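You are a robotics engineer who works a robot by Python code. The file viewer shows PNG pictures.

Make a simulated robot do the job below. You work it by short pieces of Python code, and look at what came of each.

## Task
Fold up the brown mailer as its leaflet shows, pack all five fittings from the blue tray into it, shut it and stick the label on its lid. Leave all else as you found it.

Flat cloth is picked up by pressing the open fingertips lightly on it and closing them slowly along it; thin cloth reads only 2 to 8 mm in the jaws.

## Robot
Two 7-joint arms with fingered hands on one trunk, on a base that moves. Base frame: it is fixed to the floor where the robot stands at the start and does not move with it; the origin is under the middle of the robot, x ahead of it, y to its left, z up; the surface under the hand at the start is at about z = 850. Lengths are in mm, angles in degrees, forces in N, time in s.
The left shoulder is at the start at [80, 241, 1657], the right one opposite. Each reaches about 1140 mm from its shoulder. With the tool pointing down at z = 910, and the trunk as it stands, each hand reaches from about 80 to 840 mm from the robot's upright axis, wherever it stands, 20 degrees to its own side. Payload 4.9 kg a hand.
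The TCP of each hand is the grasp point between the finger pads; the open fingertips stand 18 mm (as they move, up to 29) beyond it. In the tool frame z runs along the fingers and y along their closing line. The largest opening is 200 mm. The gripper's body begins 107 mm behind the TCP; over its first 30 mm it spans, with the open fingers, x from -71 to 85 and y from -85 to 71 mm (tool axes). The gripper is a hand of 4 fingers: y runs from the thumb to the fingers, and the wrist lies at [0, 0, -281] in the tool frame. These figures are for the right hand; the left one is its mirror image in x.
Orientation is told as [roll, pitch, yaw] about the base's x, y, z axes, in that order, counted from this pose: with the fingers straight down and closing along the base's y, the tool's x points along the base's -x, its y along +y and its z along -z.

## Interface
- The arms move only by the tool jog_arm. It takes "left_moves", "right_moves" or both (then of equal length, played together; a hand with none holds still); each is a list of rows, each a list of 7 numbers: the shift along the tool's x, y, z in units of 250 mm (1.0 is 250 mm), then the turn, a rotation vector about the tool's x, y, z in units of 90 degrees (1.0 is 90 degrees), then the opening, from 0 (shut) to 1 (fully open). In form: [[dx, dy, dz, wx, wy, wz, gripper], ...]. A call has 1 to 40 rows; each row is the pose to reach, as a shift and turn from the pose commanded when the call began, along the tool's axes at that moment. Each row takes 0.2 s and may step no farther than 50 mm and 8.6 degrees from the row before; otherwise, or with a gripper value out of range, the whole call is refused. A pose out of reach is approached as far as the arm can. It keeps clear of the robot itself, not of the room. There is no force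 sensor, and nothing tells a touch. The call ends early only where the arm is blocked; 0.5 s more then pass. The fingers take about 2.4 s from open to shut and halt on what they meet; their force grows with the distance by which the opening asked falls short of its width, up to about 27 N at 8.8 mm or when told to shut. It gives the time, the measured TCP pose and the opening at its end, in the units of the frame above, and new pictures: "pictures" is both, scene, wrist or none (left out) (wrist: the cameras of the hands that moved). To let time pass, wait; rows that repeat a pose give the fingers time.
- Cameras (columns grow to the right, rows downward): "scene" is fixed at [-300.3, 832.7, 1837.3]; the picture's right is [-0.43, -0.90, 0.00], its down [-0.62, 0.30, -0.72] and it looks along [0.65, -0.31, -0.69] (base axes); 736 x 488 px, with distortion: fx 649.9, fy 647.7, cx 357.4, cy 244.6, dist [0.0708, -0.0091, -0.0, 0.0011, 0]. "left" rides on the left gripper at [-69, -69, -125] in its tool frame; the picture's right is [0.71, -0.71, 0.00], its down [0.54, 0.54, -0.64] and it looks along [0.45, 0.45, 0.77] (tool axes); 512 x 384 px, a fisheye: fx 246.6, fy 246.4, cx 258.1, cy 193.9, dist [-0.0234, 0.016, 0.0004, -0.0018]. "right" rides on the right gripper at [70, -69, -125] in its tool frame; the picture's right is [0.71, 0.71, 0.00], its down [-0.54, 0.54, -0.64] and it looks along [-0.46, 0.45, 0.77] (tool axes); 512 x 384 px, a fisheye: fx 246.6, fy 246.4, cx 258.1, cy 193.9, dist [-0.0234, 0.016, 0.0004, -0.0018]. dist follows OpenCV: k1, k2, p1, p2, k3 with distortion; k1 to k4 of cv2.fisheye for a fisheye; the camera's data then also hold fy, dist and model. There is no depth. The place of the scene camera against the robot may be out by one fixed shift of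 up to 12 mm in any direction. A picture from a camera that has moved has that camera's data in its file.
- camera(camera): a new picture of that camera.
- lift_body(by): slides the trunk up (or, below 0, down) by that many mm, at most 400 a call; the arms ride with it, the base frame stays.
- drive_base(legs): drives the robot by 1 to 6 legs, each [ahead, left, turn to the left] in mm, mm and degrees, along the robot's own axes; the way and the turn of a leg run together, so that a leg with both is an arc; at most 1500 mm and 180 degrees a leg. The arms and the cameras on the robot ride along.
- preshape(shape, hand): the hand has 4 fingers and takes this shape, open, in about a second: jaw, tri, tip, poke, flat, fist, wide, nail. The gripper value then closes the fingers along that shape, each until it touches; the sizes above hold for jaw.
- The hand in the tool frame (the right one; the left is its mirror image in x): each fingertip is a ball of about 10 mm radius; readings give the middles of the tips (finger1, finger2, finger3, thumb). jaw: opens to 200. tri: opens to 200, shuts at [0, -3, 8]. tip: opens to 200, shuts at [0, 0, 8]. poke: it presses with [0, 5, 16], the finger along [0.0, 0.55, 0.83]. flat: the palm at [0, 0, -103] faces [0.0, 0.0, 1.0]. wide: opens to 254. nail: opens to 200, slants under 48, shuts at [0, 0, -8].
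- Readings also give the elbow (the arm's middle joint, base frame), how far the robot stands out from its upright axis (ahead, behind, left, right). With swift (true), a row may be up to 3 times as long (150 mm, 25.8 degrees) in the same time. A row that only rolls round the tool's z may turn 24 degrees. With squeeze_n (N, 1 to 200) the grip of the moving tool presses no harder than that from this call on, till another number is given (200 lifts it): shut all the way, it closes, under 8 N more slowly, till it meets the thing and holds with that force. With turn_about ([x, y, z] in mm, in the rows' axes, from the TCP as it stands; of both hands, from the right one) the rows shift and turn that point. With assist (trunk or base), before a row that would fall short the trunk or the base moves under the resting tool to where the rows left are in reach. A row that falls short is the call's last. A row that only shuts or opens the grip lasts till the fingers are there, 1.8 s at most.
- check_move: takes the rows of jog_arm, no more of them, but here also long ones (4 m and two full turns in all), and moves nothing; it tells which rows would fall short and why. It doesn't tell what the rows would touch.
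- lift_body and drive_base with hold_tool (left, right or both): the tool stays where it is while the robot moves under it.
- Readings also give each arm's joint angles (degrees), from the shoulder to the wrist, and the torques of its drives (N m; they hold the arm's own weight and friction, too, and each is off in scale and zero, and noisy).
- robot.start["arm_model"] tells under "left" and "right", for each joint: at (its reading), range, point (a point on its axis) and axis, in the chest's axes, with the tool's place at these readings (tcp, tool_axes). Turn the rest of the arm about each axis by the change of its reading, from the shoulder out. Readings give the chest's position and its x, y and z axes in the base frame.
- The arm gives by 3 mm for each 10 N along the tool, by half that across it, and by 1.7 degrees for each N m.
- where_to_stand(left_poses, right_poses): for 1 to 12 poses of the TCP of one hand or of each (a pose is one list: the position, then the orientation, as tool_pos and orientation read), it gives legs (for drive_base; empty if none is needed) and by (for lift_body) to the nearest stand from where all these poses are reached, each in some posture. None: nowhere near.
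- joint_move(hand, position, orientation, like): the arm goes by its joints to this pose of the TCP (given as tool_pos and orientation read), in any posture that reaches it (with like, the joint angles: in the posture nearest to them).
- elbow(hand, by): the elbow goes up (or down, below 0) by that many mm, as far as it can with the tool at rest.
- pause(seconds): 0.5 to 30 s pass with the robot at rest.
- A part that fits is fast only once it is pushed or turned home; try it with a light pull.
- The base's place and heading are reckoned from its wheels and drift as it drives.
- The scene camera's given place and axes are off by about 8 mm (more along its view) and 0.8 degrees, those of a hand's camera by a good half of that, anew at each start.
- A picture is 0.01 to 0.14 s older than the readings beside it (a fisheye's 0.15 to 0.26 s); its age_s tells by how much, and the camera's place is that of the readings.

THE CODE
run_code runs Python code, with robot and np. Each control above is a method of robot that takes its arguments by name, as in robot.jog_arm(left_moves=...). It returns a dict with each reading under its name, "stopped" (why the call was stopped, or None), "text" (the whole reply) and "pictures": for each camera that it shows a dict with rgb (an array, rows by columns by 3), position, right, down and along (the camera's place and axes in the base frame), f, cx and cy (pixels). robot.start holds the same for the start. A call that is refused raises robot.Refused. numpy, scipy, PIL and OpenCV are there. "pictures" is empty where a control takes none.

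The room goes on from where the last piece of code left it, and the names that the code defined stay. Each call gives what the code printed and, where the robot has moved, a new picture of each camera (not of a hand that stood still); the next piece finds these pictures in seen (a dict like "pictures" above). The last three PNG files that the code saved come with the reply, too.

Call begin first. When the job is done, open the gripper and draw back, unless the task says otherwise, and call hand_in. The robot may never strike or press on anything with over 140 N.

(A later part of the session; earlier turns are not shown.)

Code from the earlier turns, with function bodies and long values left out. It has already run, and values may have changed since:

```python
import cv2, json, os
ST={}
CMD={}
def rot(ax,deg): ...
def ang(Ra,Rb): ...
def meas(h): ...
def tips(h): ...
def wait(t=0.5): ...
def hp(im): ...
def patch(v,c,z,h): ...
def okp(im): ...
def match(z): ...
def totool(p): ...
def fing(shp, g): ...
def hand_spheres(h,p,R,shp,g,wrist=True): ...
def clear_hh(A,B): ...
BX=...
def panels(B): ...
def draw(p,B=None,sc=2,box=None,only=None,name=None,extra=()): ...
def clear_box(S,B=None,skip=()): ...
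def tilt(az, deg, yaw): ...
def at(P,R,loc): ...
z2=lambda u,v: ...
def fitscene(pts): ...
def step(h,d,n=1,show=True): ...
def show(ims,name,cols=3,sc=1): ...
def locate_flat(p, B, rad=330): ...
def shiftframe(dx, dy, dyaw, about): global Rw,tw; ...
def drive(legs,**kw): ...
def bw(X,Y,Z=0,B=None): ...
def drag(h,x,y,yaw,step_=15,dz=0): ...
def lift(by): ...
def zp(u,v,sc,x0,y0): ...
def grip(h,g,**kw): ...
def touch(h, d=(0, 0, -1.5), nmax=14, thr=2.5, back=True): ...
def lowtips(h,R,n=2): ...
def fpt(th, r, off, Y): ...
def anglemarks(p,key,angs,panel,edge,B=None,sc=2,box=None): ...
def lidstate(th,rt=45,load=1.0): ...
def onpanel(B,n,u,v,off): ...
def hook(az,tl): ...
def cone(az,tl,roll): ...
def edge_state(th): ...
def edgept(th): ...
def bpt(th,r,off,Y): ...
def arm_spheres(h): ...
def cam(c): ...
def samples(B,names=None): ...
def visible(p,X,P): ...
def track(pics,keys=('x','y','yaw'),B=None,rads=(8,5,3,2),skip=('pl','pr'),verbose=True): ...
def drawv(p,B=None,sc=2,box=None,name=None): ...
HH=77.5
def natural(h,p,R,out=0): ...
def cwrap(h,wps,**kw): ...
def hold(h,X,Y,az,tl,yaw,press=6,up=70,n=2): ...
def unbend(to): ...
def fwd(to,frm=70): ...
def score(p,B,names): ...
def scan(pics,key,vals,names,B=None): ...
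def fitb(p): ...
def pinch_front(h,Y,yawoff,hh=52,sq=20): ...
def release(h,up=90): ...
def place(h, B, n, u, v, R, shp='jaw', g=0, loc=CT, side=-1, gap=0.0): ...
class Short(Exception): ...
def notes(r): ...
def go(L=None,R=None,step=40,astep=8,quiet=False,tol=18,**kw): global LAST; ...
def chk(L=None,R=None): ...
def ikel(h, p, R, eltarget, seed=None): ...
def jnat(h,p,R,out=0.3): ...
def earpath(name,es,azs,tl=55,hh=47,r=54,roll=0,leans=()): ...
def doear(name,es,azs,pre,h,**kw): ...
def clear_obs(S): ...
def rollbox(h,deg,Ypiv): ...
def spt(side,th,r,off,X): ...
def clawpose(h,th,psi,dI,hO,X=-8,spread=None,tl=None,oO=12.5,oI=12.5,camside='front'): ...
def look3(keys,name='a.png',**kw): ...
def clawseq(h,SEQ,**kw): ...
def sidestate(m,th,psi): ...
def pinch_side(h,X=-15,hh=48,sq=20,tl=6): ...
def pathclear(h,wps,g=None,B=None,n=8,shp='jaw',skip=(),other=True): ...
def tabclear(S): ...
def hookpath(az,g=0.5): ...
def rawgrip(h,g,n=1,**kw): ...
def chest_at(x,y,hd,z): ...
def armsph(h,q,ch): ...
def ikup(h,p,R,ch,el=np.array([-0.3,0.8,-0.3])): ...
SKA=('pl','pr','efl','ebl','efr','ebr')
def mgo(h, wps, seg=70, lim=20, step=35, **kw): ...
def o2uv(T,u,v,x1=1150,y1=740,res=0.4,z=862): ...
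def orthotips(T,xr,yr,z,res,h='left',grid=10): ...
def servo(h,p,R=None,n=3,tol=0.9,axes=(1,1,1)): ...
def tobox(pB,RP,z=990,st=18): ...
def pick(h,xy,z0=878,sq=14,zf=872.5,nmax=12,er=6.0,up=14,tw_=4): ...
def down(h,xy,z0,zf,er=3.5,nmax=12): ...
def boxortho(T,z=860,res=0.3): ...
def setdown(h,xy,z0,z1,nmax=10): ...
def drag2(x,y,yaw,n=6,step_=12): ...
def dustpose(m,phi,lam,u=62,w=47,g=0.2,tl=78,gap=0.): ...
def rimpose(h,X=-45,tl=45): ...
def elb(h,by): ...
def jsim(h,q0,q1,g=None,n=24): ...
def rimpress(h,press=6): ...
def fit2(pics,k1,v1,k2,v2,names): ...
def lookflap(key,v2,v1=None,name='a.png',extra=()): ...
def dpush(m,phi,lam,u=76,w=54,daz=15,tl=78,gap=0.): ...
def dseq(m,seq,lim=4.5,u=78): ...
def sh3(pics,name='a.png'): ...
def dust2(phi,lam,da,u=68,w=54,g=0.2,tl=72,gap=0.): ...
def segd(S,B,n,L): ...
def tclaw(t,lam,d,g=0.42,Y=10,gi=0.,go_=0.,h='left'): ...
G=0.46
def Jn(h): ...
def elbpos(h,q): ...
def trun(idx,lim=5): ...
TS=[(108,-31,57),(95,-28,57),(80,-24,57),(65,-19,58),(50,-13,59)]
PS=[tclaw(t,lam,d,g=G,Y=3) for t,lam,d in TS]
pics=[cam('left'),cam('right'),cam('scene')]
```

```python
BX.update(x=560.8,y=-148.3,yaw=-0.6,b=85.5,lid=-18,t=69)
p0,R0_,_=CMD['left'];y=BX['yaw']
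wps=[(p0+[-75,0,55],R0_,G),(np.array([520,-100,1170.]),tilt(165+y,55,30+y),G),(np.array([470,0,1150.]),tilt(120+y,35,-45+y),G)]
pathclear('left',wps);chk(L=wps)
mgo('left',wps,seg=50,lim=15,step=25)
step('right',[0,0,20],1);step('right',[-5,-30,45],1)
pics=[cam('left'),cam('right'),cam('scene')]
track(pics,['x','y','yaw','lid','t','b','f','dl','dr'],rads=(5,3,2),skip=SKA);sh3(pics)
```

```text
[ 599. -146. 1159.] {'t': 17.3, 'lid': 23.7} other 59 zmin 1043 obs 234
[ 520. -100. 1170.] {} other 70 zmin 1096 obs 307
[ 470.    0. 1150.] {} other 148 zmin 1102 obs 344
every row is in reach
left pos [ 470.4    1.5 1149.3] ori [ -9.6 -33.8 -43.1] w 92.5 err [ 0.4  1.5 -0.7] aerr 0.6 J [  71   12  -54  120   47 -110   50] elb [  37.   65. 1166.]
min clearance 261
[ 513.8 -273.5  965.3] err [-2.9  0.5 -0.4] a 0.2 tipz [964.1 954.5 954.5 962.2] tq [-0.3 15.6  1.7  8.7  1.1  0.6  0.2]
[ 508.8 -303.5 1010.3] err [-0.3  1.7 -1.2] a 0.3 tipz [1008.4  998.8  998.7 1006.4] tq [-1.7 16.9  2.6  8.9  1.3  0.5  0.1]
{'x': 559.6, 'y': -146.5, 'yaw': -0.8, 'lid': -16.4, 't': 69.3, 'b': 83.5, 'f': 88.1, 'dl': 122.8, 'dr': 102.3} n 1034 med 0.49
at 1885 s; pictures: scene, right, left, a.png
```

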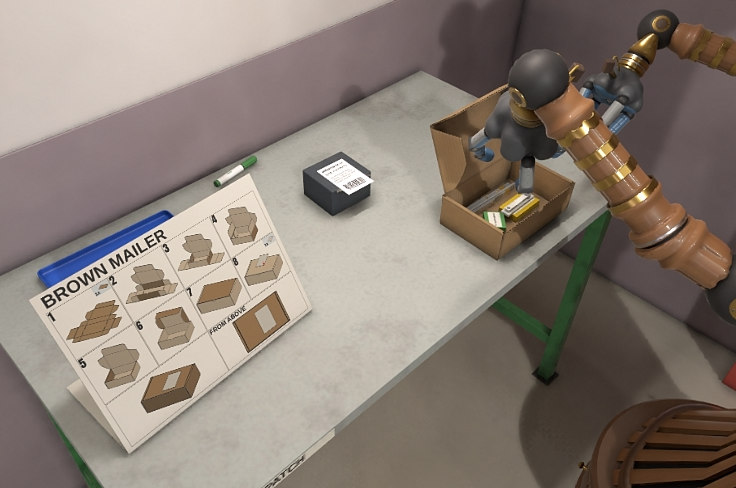

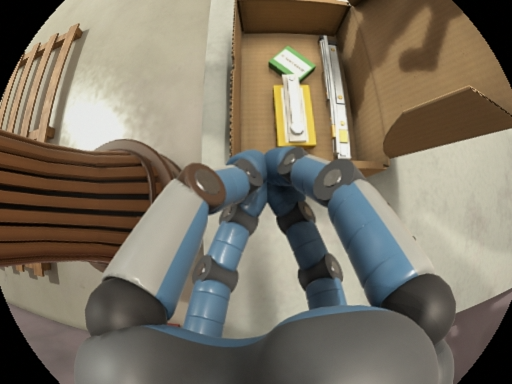

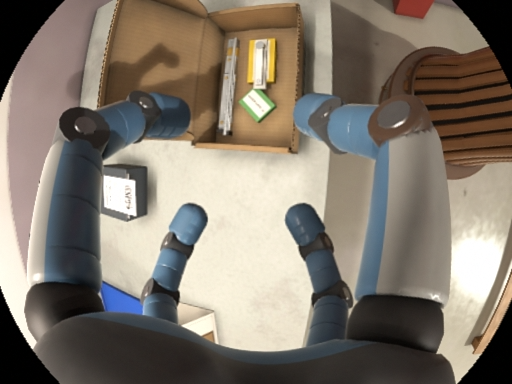

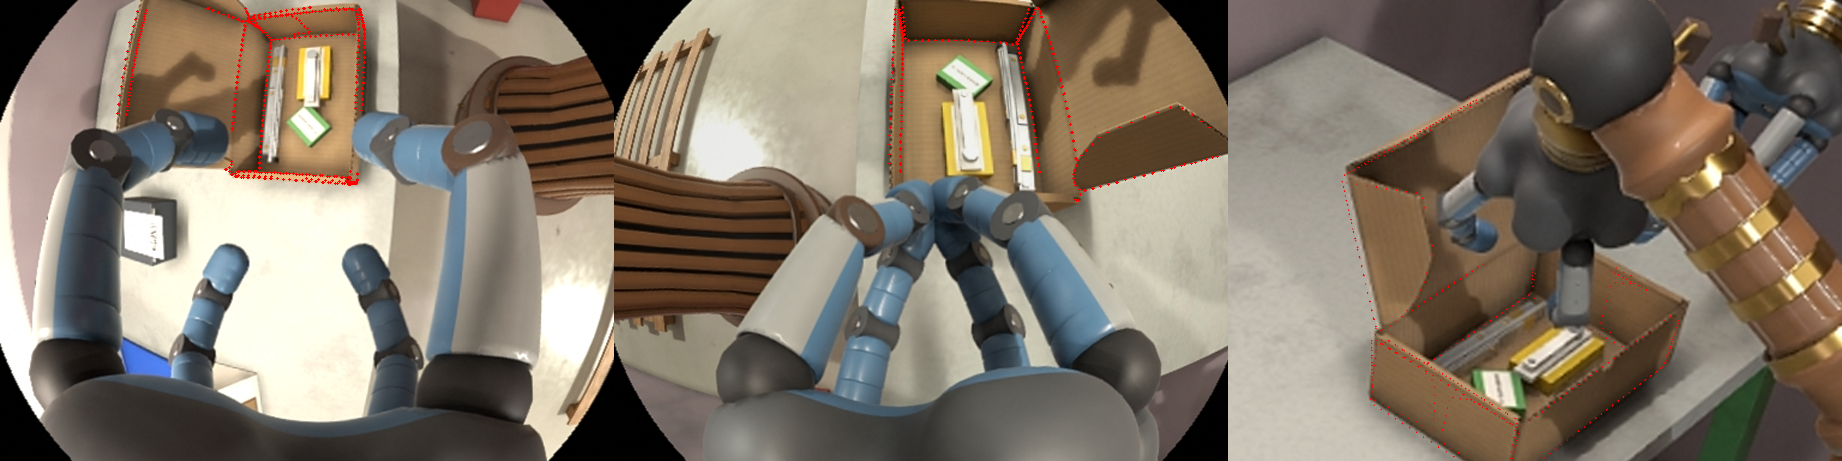

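```python
BX.update(x=560.3,y=-147.5,yaw=-0.7,dl=103,dr=101,f=87,b=85,lid=-17,t=69)
def cclaw(lam,t,d,g=0.5,Y=0,tl=None,gl=0.,gt=0.,b=None):
    B=dict(BX,lid=lam,t=t);
    if b is not None: B['b']=b
    s=(10+100*g)*np.sqrt(2);Rz_=rot([0,0,1],BX['yaw'])
    F=onpanel(B,'t',d,Y,-12.5-gt);Rl,tl_=panels(B)['lid'][1];q=(F-tl_)@Rl
    if tl is None:
        dn=q[2]-(-12.5-gl);K=onpanel(B,'lid',q[0]-np.sqrt(s*s-dn*dn),Y,-12.5-gl)
        v=Rz_.T@(K-F);tl=np.degrees(np.arctan2(v[2],v[0]))
    else: K=F+Rz_@np.array([np.cos(np.radians(tl)),0,np.sin(np.radians(tl))])*s
    R=tilt(180+BX['yaw'],tl,-45+BX['yaw']);p=at((F+K)/2,R,[0,0,8]);qk=(K-tl_)@Rl
    tip=Rz_.T@(onpanel(B,'t',75,0,-2.5)-bw(0,0,0))
    return p,R,g,B,dict(tl=round(tl),K=qk[[0,2]].round().tolist(),F=(Rz_.T@(F-bw(0,0,0)))[[0,2]].round().tolist(),tip=tip[[0,2]].round().tolist(),cl=clear_box(hand_spheres('left',p,R,'jaw',g),B))
Pf=panels(BX)['f'][0];print('front wall top inner',(rot([0,0,1],-BX['yaw'])@(Pf[1]-bw(0,0,0))).round(1),HH)
for lam,t,d,tl in[(-17,70,55,5),(0,74,55,5),(15,77,55,5),(30,80,55,10),(45,80,55,15),(50,82,55,None),(55,88,55,None),(60,94,55,None),(63,97,55,None),(66,97,53,None),(70,97,46,None),(73,95,40,None)]:
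    r=cclaw(lam,t,d,tl=tl);print(lam,t,r[0].round(),r[4])
```

```text
front wall top inner [ -85.4 -125.3   77.4] 77.5
-17 70 [ 716. -149. 1133.] {'tl': 5, 'K': [226.0, -28.0], 'F': [114.0, 270.0], 'tip': [93.0, 276.0], 'cl': {'t': -0.0}}
0 74 [ 657. -149. 1129.] {'tl': 5, 'K': [199.0, -34.0], 'F': [55.0, 266.0], 'tip': [33.0, 264.0], 'cl': {'t': 0.0}}
15 77 [ 608. -148. 1111.] {'tl': 5, 'K': [174.0, -34.0], 'F': [7.0, 248.0], 'tip': [-14.0, 239.0], 'cl': {'t': 0.0}}
30 80 [ 566. -148. 1085.] {'tl': 10, 'K': [157.0, -30.0], 'F': [-35.0, 218.0], 'tip': [-51.0, 203.0], 'cl': {'t': -0.0, 'lid': 17.5}}
45 80 [ 533. -147. 1052.] {'tl': 15, 'K': [143.0, -25.0], 'F': [-67.0, 182.0], 'tip': [-79.0, 163.0], 'cl': {'t': 0.0, 'lid': 12.4}}
50 82 [ 528. -147. 1029.] {'tl': 5, 'K': [123.0, -12.0], 'F': [-74.0, 166.0], 'tip': [-84.0, 146.0], 'cl': {'lid': -0.0, 't': -0.0}}
55 88 [ 522. -147. 1015.] {'tl': 12, 'K': [119.0, -12.0], 'F': [-78.0, 147.0], 'tip': [-84.0, 125.0], 'cl': {'lid': -0.0, 't': 0.0}}
60 94 [ 518. -147. 1000.] {'tl': 19, 'K': [115.0, -12.0], 'F': [-80.0, 128.0], 'tip': [-81.0, 105.0], 'cl': {'lid': 0.0, 't': -0.0}}
63 97 [ 517. -147.  992.] {'tl': 22, 'K': [113.0, -13.0], 'F': [-80.0, 117.0], 'tip': [-79.0, 94.0], 'cl': {'lid': -0.0, 't': -0.0}}
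66 97 [ 516. -147.  985.] {'tl': 23, 'K': [110.0, -13.0], 'F': [-81.0, 110.0], 'tip': [-80.0, 86.0], 'cl': {'lid': 0.0, 't': -0.0, 'f': 22.8}}
70 97 [ 517. -147.  978.] {'tl': 20, 'K': [103.0, -12.0], 'F': [-80.0, 105.0], 'tip': [-80.0, 74.0], 'cl': {'lid': -0.0, 't': -0.0, 'f': 17.7}}
73 95 [ 517. -147.  974.] {'tl': 17, 'K': [100.0, -12.0], 'F': [-81.0, 102.0], 'tip': [-82.0, 66.0], 'cl': {'lid': 0.0, 't': 0.0, 'f': 15.4}}
at 1885 s; pictures: none, as the robot has not moved
```

```python
y=BX['yaw']
Ro_=tilt(-90+y,80,-135+y)
wr=[(bw(-60,-215,150),tilt(-90+y,65,-135+y),0.3),(bw(-60,-225,125),Ro_,0.6)]
pathclear('right',wr);chk(R=wr)
r0=cclaw(-17,69,55,tl=8,gt=15,Y=-5)
wl=[(np.array([540,-70,1220.]),tilt(160+y,20,-45+y),0.5),(r0[0]+[0,0,45],r0[1],0.5),(r0[0],r0[1],0.5)]
pathclear('left',wl)
SQ=[(-17,70,55,8),(0,74,55,8),(15,77,55,8),(30,80,55,10),(42,80,55,12)]
chk(L=wl+[cclaw(a,b,c,tl=d,Y=-5)[:3] for a,b,c,d in SQ]+[cclaw(63,97,55,Y=-5)[:3]])
```

```text
[ 498. -362. 1002.] {} other 269 zmin 960 obs 438
[ 498. -372.  976.] {} other 310 zmin 912 obs 468
every row is in reach
[ 540.  -70. 1220.] {} other 180 zmin 1112 obs 345
[ 727. -155. 1192.] {} other 143 zmin 1168 obs 296
[ 727. -155. 1147.] {'t': 15.0} other 153 zmin 1123 obs 257
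every row is in reach
at 1885 s; pictures: scene
```

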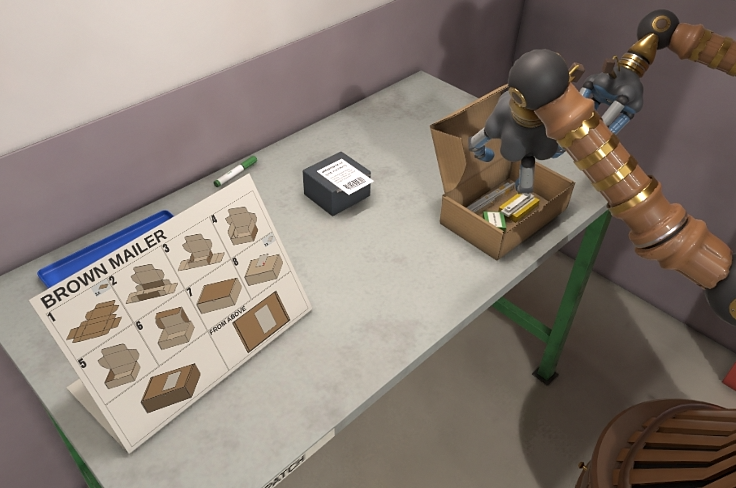

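```python
mgo('right',wr,seg=70,lim=15,step=30)
mgo('left',wl,seg=70,lim=15,step=30)
pics=[cam('left'),cam('right'),cam('scene')]
track(pics,['x','y','yaw','lid','t','b','f'],rads=(5,3,2),skip=SKA);sh3(pics)
```

```text
right pos [ 495.3 -371.7  975.9] ori [ -75.6   44.4 -170.5] w 115.6 err [-2.3  0.1 -0.6] aerr 0.4 J [ 52  18 -55  62  96 -88  28] elb [ 106. -626. 1180.]
min clearance 470
left pos [ 727.6 -154.  1147.6] ori [  6.   -5.9 -46.1] w 99.9 err [1.  0.6 0.9] aerr 0.4 J [ 19  52 -53  74  36 -99  77] elb [ 329.   54. 1341.]
min clearance 258
{'x': 560.9, 'y': -150.0, 'yaw': -1.1, 'lid': -19.9, 't': 69.8, 'b': 85.8, 'f': 88.3} n 1115 med 0.52
at 1895 s; pictures: scene, right, left, a.png
```

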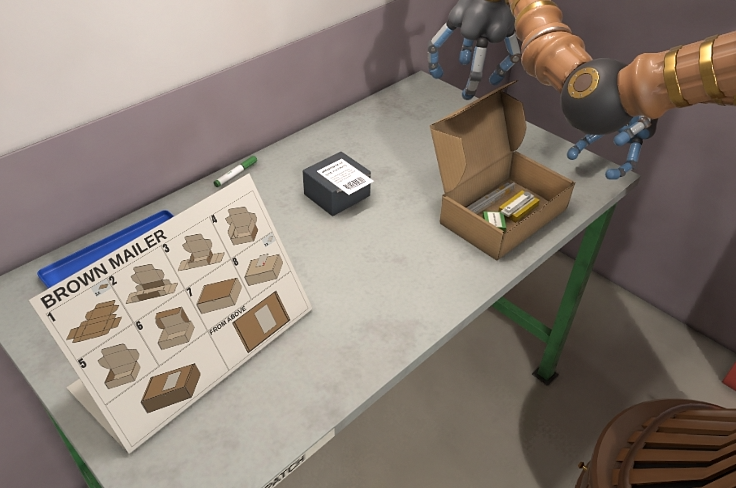

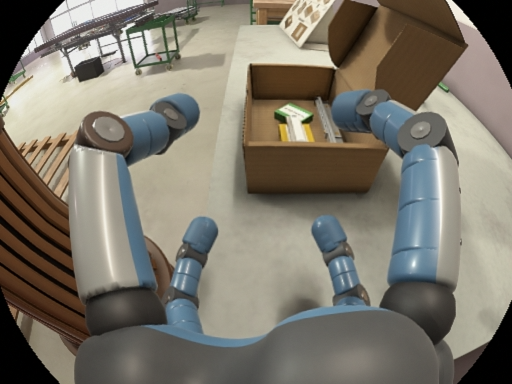

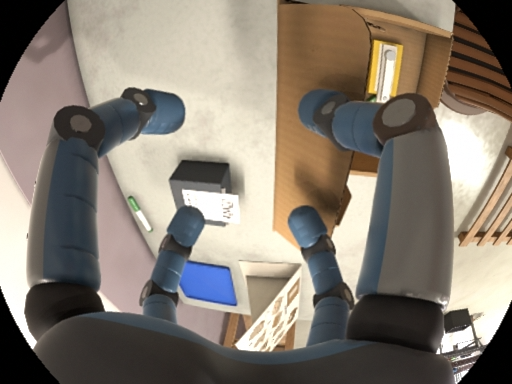

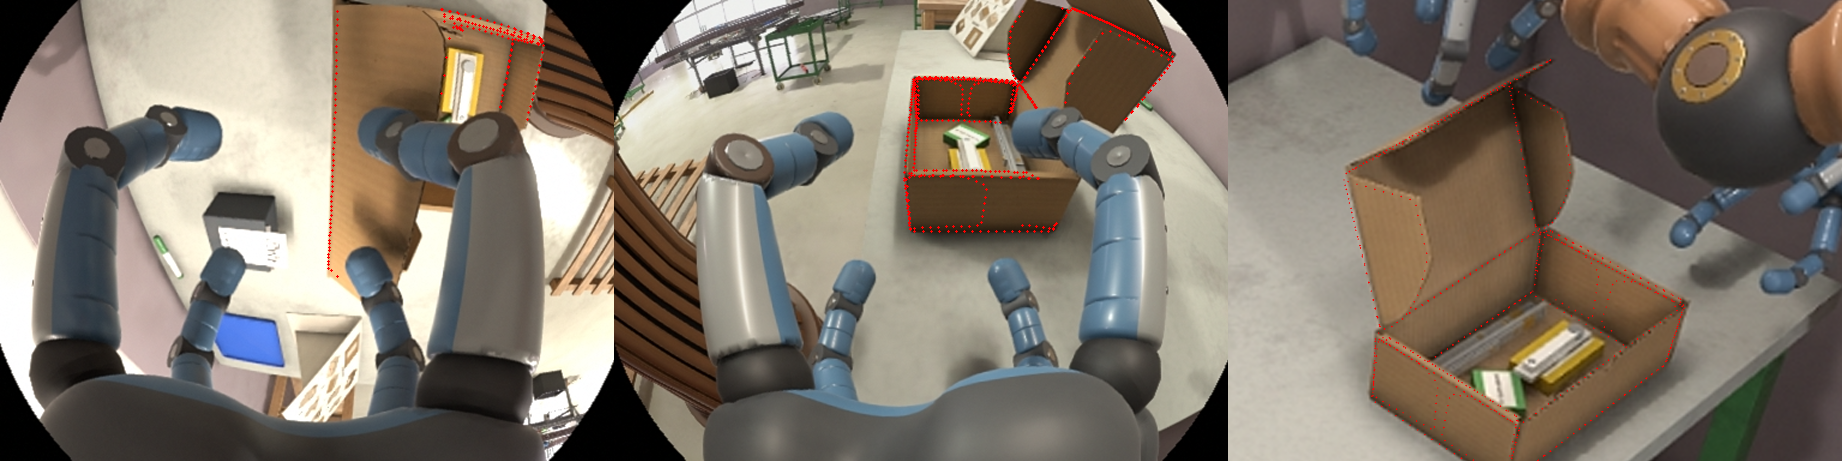

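```python
def crun(SQ,lim=4.5,Y=-3,**kw):
    for a in SQ:
        lam,t,d,tl=a[:4];p,R,g,B,inf=cclaw(lam,t,d,tl=tl,Y=Y,**kw);go(L=[(p,R,g)],step=7,astep=2.5,quiet=True);e=meas('left')[0]-p
        print(a,e.round(1),round(ang(meas('left')[1],R),1),ST['left_gripper_width'],inf['cl'])
        BX.update(t=t,lid=lam)
        if np.linalg.norm(e)>lim: print('stop');break
def clook(keys=('x','y','yaw','lid','t','b'),dl=6,dt=14):
    pics=[cam('left'),cam('right'),cam('scene')]
    print(fit2(pics,'lid',np.arange(BX['lid']-dl,BX['lid']+dl+.1,1.5),'t',np.arange(BX['t']-dt,BX['t']+dt+.1,2.),['lid','dl','dr','t']))
    track(pics,list(keys),rads=(4,3,2),skip=SKA);sh3(pics)
    Rp,t=panels(BX)['t'][1];Rl,tl_=panels(BX)['lid'][1];T=tips('left')
    print('on tuck',((T-t)@Rp)[:,[0,2]].round().tolist(),'on lid',((T-tl_)@Rl)[:,[0,2]].round().tolist());return pics
crun([(-19.9,70,56,8),(-12,74,56,8),(-4,76,56,8),(5,77,56,8),(15,78,56,8),(25,79,56,9)])
pics=clook()
```

```text
(-19.9, 70, 56, 8) [ 1.   0.4 -0.2] 0.6 99.9 {'t': -0.0}
(-12, 74, 56, 8) [0.7 1.  1.4] 0.6 98.2 {'t': -0.0}
(-4, 76, 56, 8) [-1.3 -0.4 -2.6] 0.5 99.6 {'t': -0.0}
(5, 77, 56, 8) [-0.3  3.2  0.2] 0.5 100.3 {'t': -0.0}
(15, 78, 56, 8) [-1.2 -0.1  0.3] 0.5 97.9 {'t': -0.0}
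(25, 79, 56, 9) [1.6 1.4 1. ] 0.5 100.2 {'t': -0.0, 'lid': 18.5}
(np.float64(0.46406258988867943), np.float64(23.5), np.float64(81.0))
{'x': 560.3, 'y': -150.4, 'yaw': -0.8, 'lid': 17.8, 't': 80.1, 'b': 90.0} n 849 med 0.5
on tuck [[-27.0, -11.0], [-29.0, -10.0], [56.0, -8.0], [57.0, -8.0]] on lid [[163.0, -29.0], [162.0, -30.0], [175.0, 53.0], [175.0, 55.0]]
at 1903 s; pictures: scene, left, a.png
```

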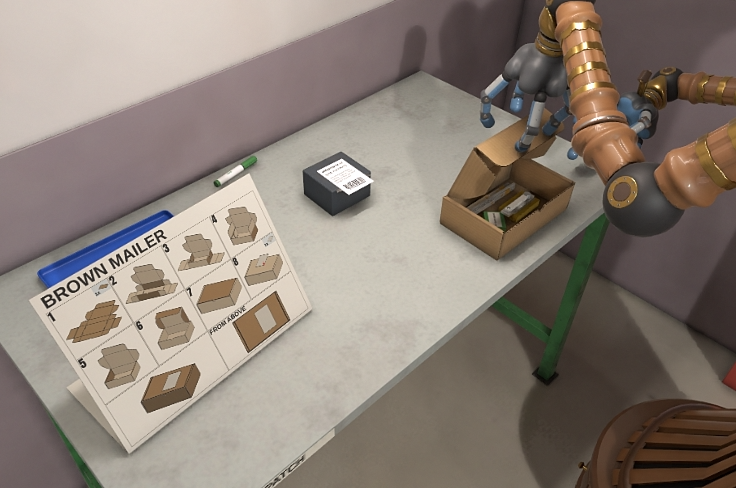

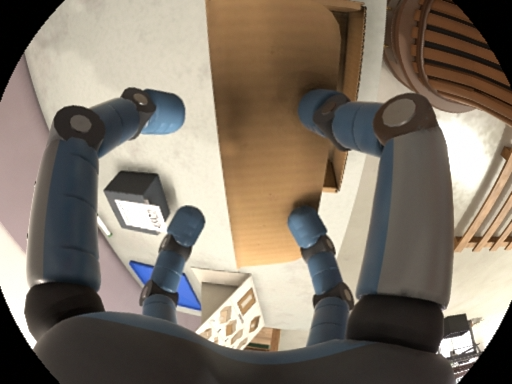

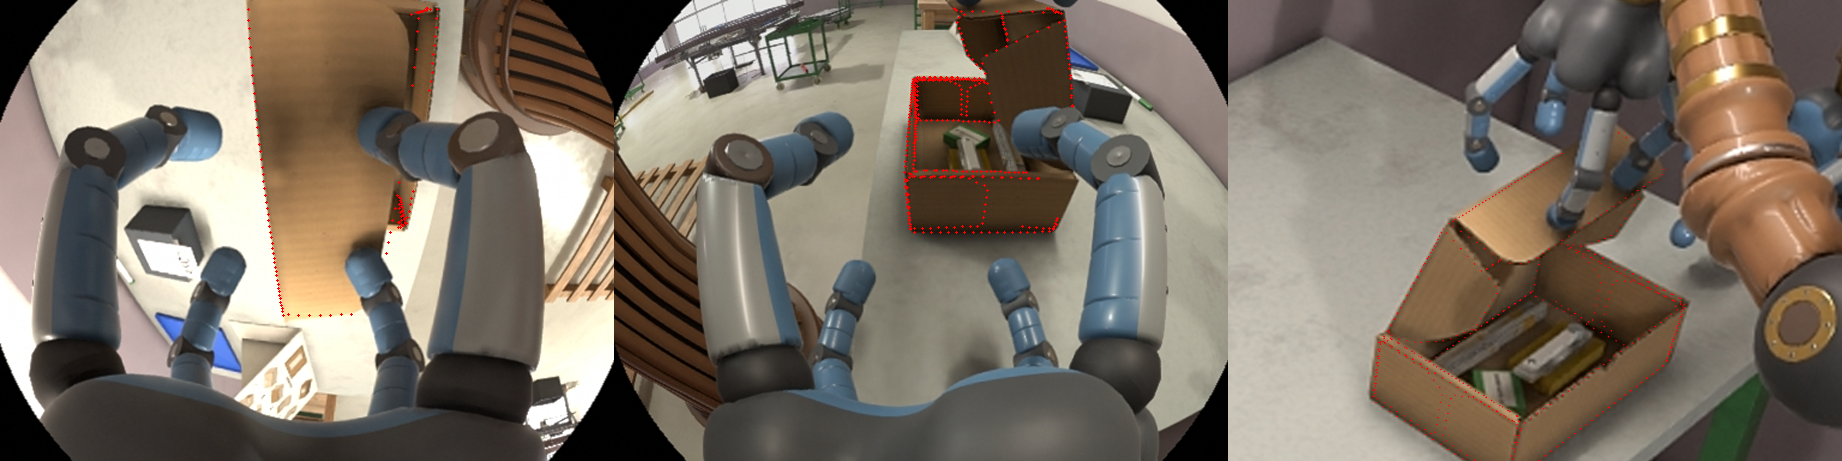

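```python
crun([(26,81,56,9),(34,82,56,10),(42,83,56,12)])
pics=clook(('x','y','yaw','lid','t','b','f'))
```

```text
(26, 81, 56, 9) [ 1.1  3.2 -2.1] 0.4 100.1 {'t': -0.0, 'lid': 15.3}
(34, 82, 56, 10) [0.3 2.6 2.2] 0.3 99.7 {'t': 0.0, 'lid': 11.3}
(42, 83, 56, 12) [0.1 2.6 1.9] 0.3 101.3 {'t': -0.0, 'lid': 6.9}
(np.float64(0.49481561221941484), np.float64(36.0), np.float64(89.0))
{'x': 561.0, 'y': -150.5, 'yaw': -0.8, 'lid': 35.1, 't': 87.7, 'b': 90.7, 'f': 87.3} n 779 med 0.49
on tuck [[-7.0, 20.0], [-8.0, 20.0], [72.0, -11.0], [72.0, -11.0]] on lid [[137.0, -7.0], [136.0, -7.0], [170.0, 72.0], [170.0, 72.0]]
at 1907 s; pictures: scene, left, a.png
```

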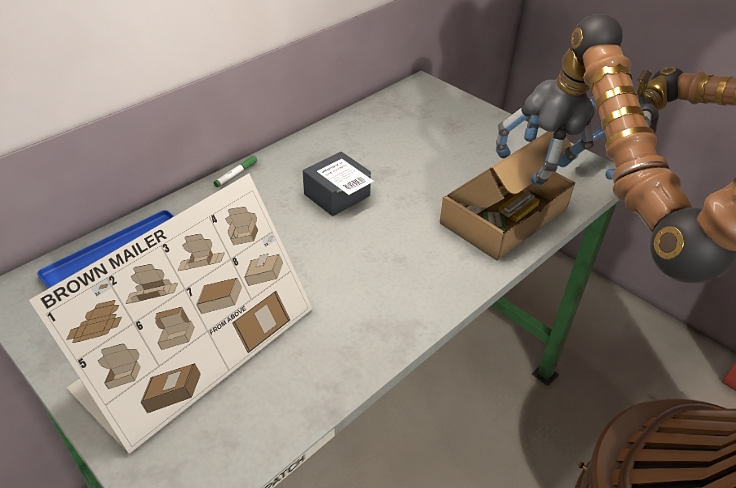

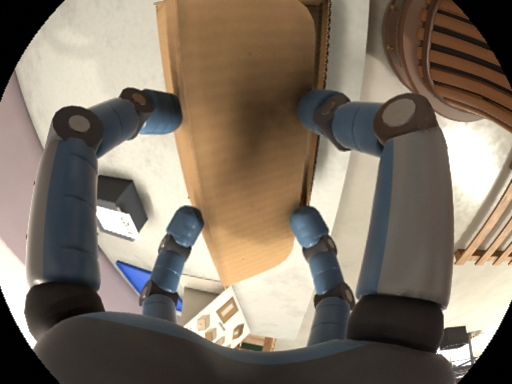

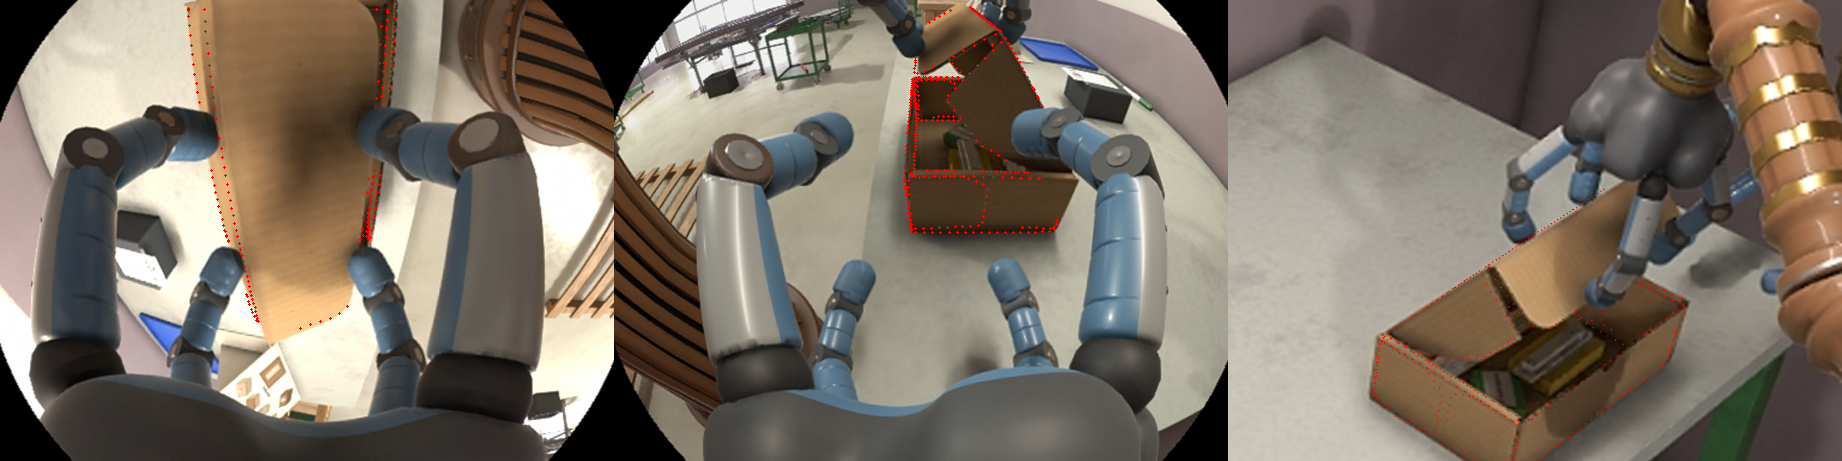

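```python
BX.update(x=560.6,y=-150.4,yaw=-0.8,b=90.5)
SQ=[(39,87,65,None),(43,87,60,None),(48,88,57,None),(53,91,56,None)]
print(CMD['left'][0].round())
for a in SQ: r=cclaw(*a[:3],Y=-3);print(a,r[0].round(),r[4])
chk(L=[cclaw(*a[:3],Y=-3)[:3] for a in SQ])
crun(SQ)
pics=clook(('x','y','yaw','lid','t','b','f'))
```

```text
[ 523. -153. 1042.]
(39, 87, 65, None) [ 521. -153. 1041.] {'tl': 14, 'K': [137.0, -12.0], 'F': [-79.0, 171.0], 'tip': [-81.0, 157.0], 'cl': {'lid': -0.0, 't': 0.0}}
(43, 87, 60, None) [ 519. -153. 1031.] {'tl': 11, 'K': [127.0, -13.0], 'F': [-81.0, 163.0], 'tip': [-86.0, 146.0], 'cl': {'lid': 0.0, 't': 0.0}}
(48, 88, 57, None) [ 515. -153. 1019.] {'tl': 13, 'K': [122.0, -13.0], 'F': [-85.0, 150.0], 'tip': [-90.0, 130.0], 'cl': {'lid': -0.0, 't': -0.0}}
(53, 91, 56, None) [ 510. -153. 1005.] {'tl': 18, 'K': [119.0, -12.0], 'F': [-88.0, 134.0], 'tip': [-91.0, 112.0], 'cl': {'lid': 0.0, 't': -0.0}}
every row is in reach
(39, 87, 65, None) [ 0.6  2.2 -0.4] 0.3 100.9 {'lid': -0.0, 't': 0.0}
(43, 87, 60, None) [1.2 2.4 1.3] 0.6 99.9 {'lid': 0.0, 't': 0.0}
(48, 88, 57, None) [-0.4  2.1 -0.6] 0.6 100.5 {'lid': -0.0, 't': -0.0}
(53, 91, 56, None) [-1.5  1.7  0.4] 0.4 100.3 {'lid': 0.0, 't': -0.0}
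(np.float64(0.42604293606818555), np.float64(51.5), np.float64(91.0))
{'x': 560.8, 'y': -150.1, 'yaw': -1.1, 'lid': 55.0, 't': 91.3, 'b': 88.7, 'f': 88.7} n 714 med 0.47
on tuck [[-9.0, 34.0], [-11.0, 34.0], [57.0, -16.0], [57.0, -16.0]] on lid [[123.0, -10.0], [123.0, -12.0], [172.0, 58.0], [172.0, 58.0]]
at 1910 s; pictures: scene, left, a.png
```

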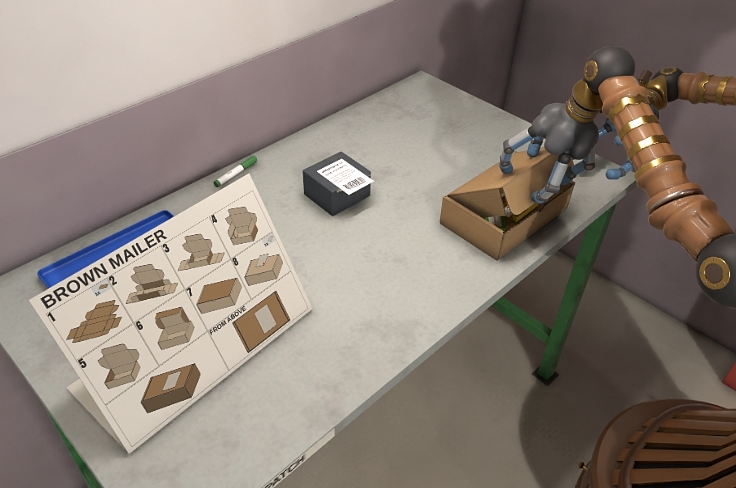

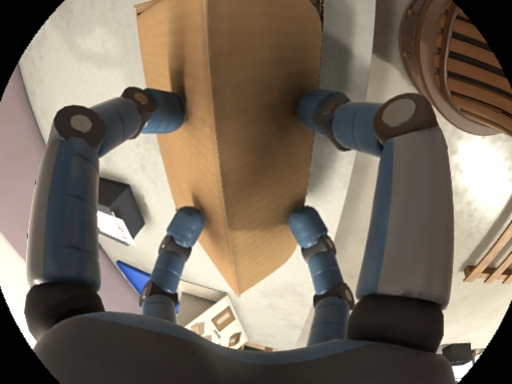

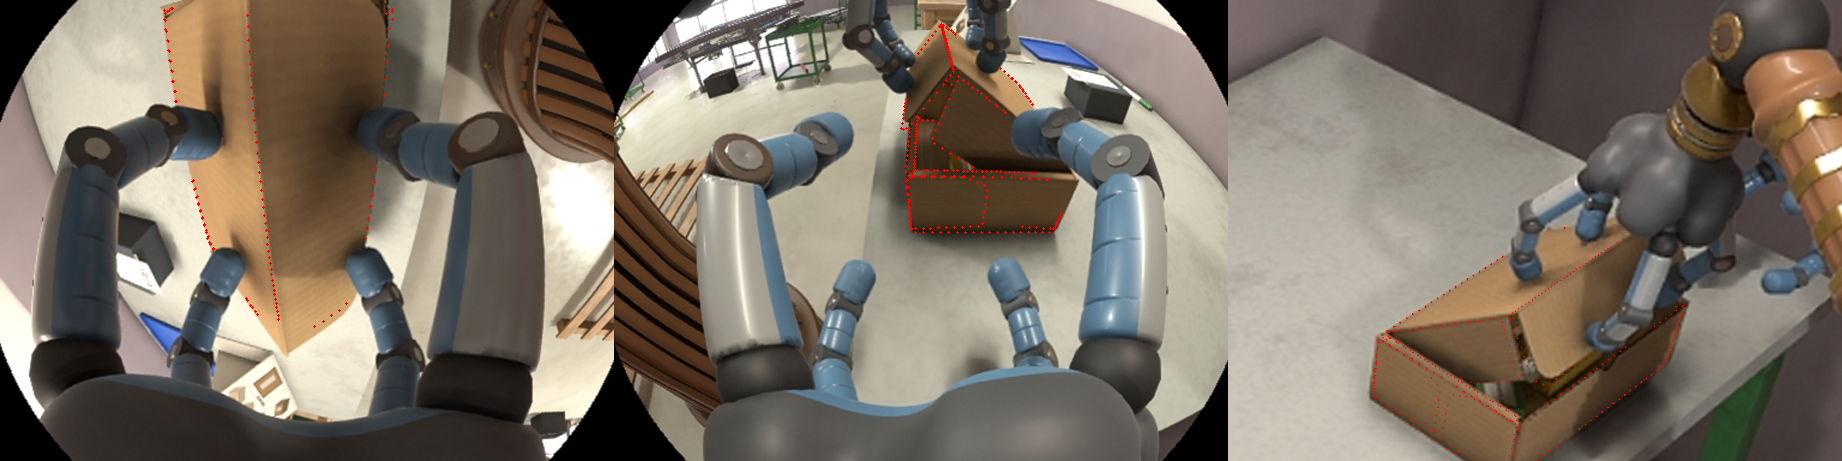

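```python
BX.update(x=560.7,y=-150.3,yaw=-0.9,b=89.7,f=88)
SQ=[(56,95,56,None),(59,99,56,None),(62,102,55,None)]
for a in SQ: r=cclaw(*a[:3],Y=-3);print(a,r[0].round(),r[4])
crun(SQ)
pics=clook(('x','y','yaw','lid','t','b','f'),dl=4.5,dt=8)
def zoomR(pics,box=(200,10,330,170)):
    x0,y0,x1,y1=box;a=cv2.resize(pics[1]['rgb'][y0:y1,x0:x1],None,fx=5,fy=5,interpolation=cv2.INTER_CUBIC)
    b=cv2.resize(pics[2]['rgb'][150:270,440:590],None,fx=6.667,fy=6.667,interpolation=cv2.INTER_CUBIC)[:a.shape[0]]
    a=np.clip((a/255.)**0.7*255,0,255).astype(np.uint8)
    from PIL import Image
    Image.fromarray(np.hstack([a[:b.shape[0]],b])).save('z.png')
zoomR(pics)
print('tip',(rot([0,0,1],-BX['yaw'])@(onpanel(BX,'t',75,0,-2.5)-bw(0,0,0))).round(1),'wall',(rot([0,0,1],-BX['yaw'])@(panels(BX)['f'][0][1]-bw(0,0,0))).round(1))
```

```text
(56, 95, 56, None) [ 511. -153.  998.] {'tl': 21, 'K': [116.0, -12.0], 'F': [-86.0, 124.0], 'tip': [-87.0, 103.0], 'cl': {'lid': -0.0, 't': 0.0}}
(59, 99, 56, None) [ 511. -153.  989.] {'tl': 24, 'K': [112.0, -12.0], 'F': [-85.0, 113.0], 'tip': [-83.0, 92.0], 'cl': {'lid': -0.0, 't': -0.0}}
(62, 102, 55, None) [ 511. -153.  981.] {'tl': 26, 'K': [108.0, -13.0], 'F': [-84.0, 104.0], 'tip': [-80.0, 82.0], 'cl': {'lid': -0.0, 't': -0.0, 'f': 16.2}}
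(56, 95, 56, None) [-0.1  3.1  0.4] 0.1 99.8 {'lid': -0.0, 't': 0.0}
(59, 99, 56, None) [ 1.1  2.9 -1. ] 0.5 99.8 {'lid': -0.0, 't': -0.0}
(62, 102, 55, None) [ 0.5  3.8 -0.2] 0.6 101.0 {'lid': -0.0, 't': -0.0, 'f': 16.2}
(np.float64(0.45782748726773853), np.float64(62.0), np.float64(96.0))
{'x': 560.1, 'y': -150.2, 'yaw': -1.0, 'lid': 62.7, 't': 97.2, 'b': 89.4, 'f': 89.4} n 722 med 0.48
on tuck [[-7.0, 52.0], [-8.0, 50.0], [54.0, -8.0], [55.0, -7.0]] on lid [[107.0, -14.0], [108.0, -14.0], [158.0, 55.0], [157.0, 56.0]]
tip [-85.4  -0.   82.8] wall [ -82.2 -125.3   77.5]
at 1913 s; pictures: scene, left, a.png, z.png
```

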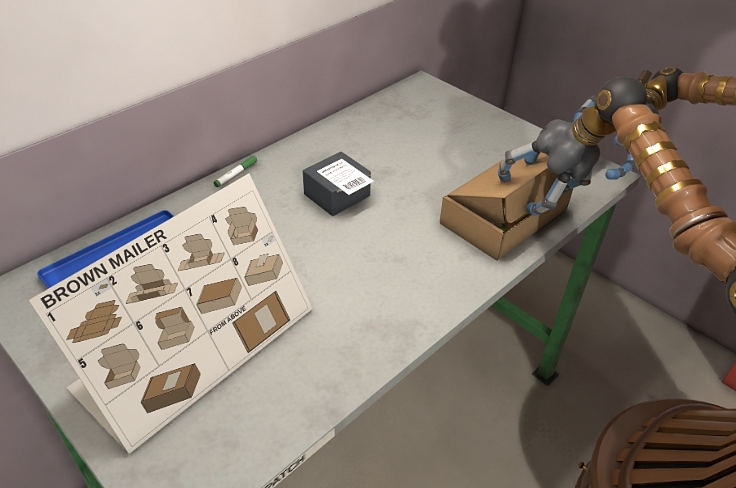

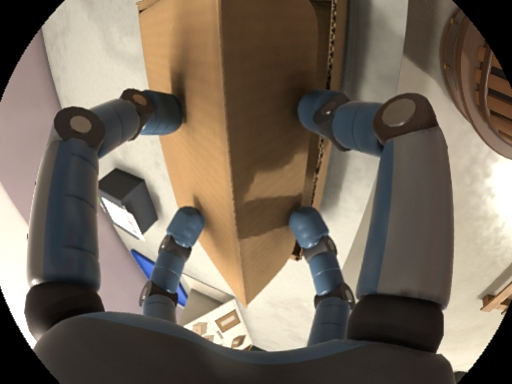

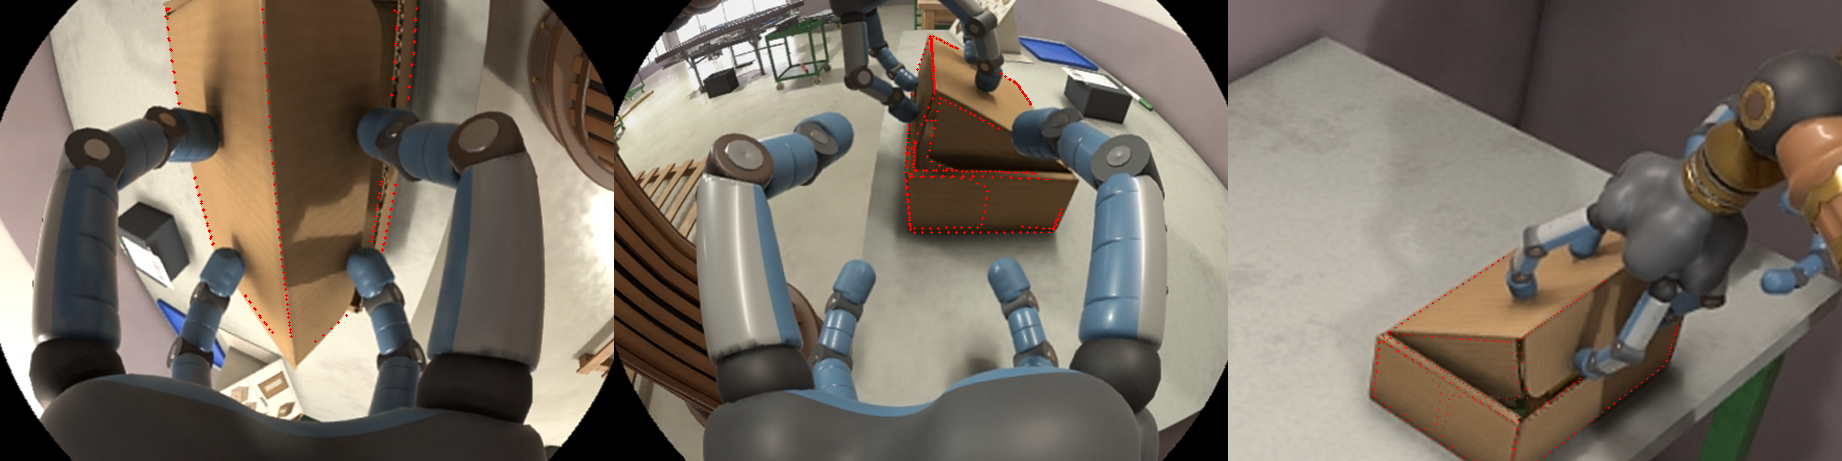

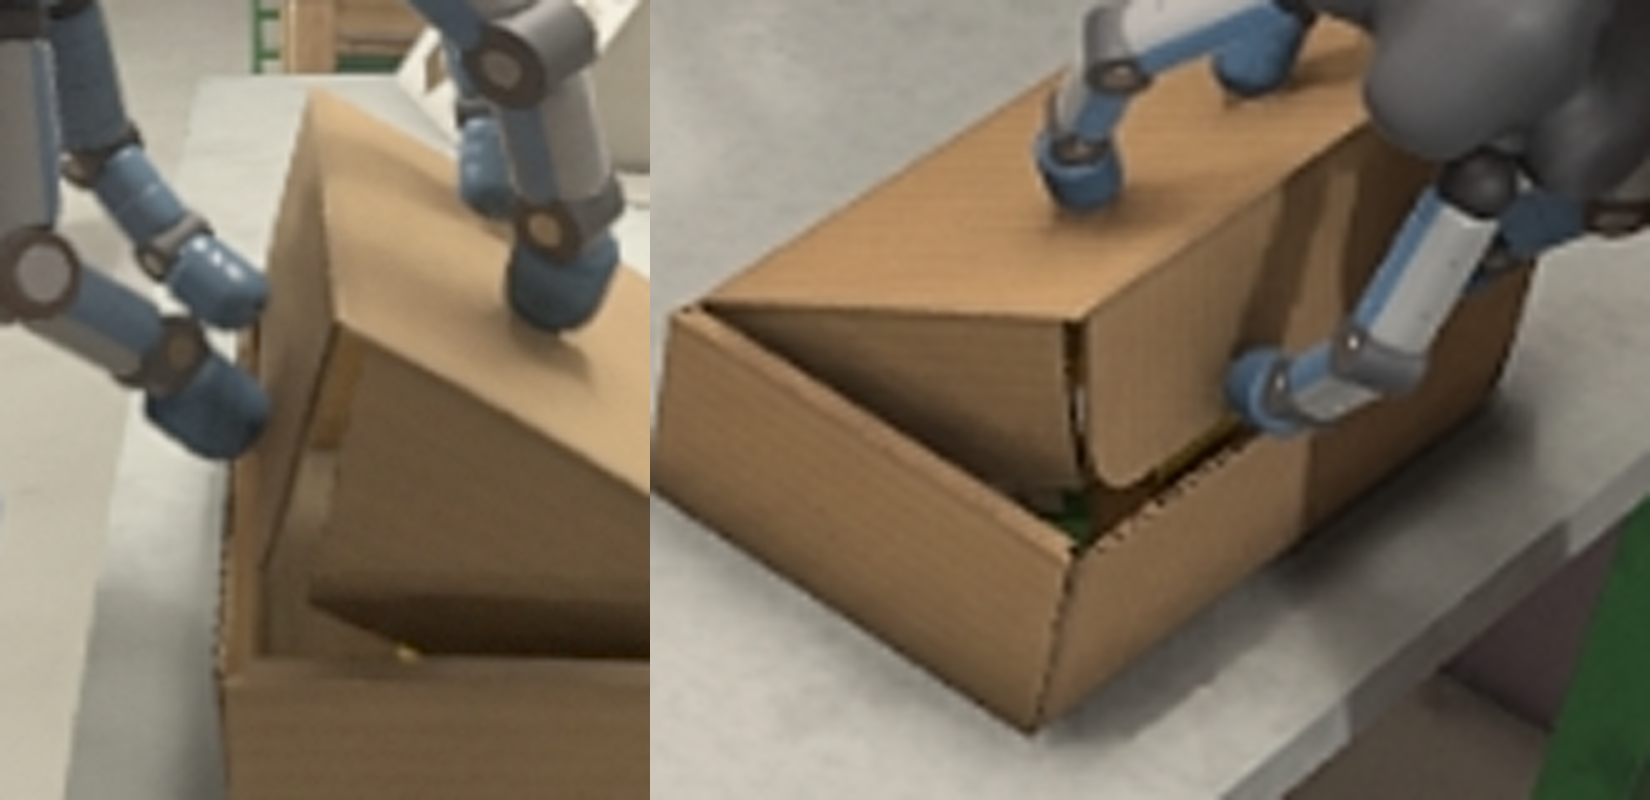

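```python
BX.update(x=560.7,y=-150.3,yaw=-0.9,b=89.7,f=88)
SQ=[(65,101.5,54,None),(68,101,50,None),(71,100,43,None),(74,97,35,None)]
for a in SQ: r=cclaw(*a[:3],Y=-3);print(a,r[0].round(),r[4])
crun(SQ,lim=5.5)
pics=clook(('x','y','yaw','lid','t','b','f'),dl=4.5,dt=8);zoomR(pics)
```

```text
(65, 101.5, 54, None) [ 509. -152.  975.] {'tl': 28, 'K': [108.0, -12.0], 'F': [-85.0, 96.0], 'tip': [-81.0, 73.0], 'cl': {'lid': -0.0, 't': -0.0, 'f': 8.7}}
(68, 101, 50, None) [ 509. -152.  969.] {'tl': 27, 'K': [104.0, -12.0], 'F': [-86.0, 91.0], 'tip': [-81.0, 65.0], 'cl': {'lid': -0.0, 't': -0.0, 'f': 4.1}}
(71, 100, 43, None) [ 511. -153.  965.] {'tl': 23, 'K': [99.0, -13.0], 'F': [-86.0, 90.0], 'tip': [-81.0, 57.0], 'cl': {'lid': -0.0, 't': -0.0, 'f': 2.6}}
(74, 97, 35, None) [ 511. -153.  963.] {'tl': 19, 'K': [96.0, -12.0], 'F': [-87.0, 90.0], 'tip': [-84.0, 49.0], 'cl': {'lid': -0.0, 't': -0.0, 'f': 2.7}}
(65, 101.5, 54, None) [-0.8  2.6 -0.2] 0.3 101.0 {'lid': -0.0, 't': -0.0, 'f': 8.7}
(68, 101, 50, None) [-0.1  3.2 -0.8] 0.8 101.0 {'lid': -0.0, 't': -0.0, 'f': 4.1}
(71, 100, 43, None) [ 0.8  2.8 -0.3] 0.7 100.3 {'lid': -0.0, 't': -0.0, 'f': 2.6}
(74, 97, 35, None) [ 1.8  1.5 -0.3] 0.6 100.2 {'lid': -0.0, 't': -0.0, 'f': 2.7}
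(np.float64(0.48995288728583475), np.float64(72.5), np.float64(101.0))
{'x': 563.0, 'y': -150.1, 'yaw': -2.0, 'lid': 71.9, 't': 96.3, 'b': 91.0, 'f': 88.6} n 720 med 0.49
on tuck [[-4.0, 63.0], [-5.0, 63.0], [37.0, -9.0], [38.0, -10.0]] on lid [[95.0, -11.0], [95.0, -11.0], [162.0, 38.0], [163.0, 39.0]]
at 1916 s; pictures: scene, left, a.png, z.png
```

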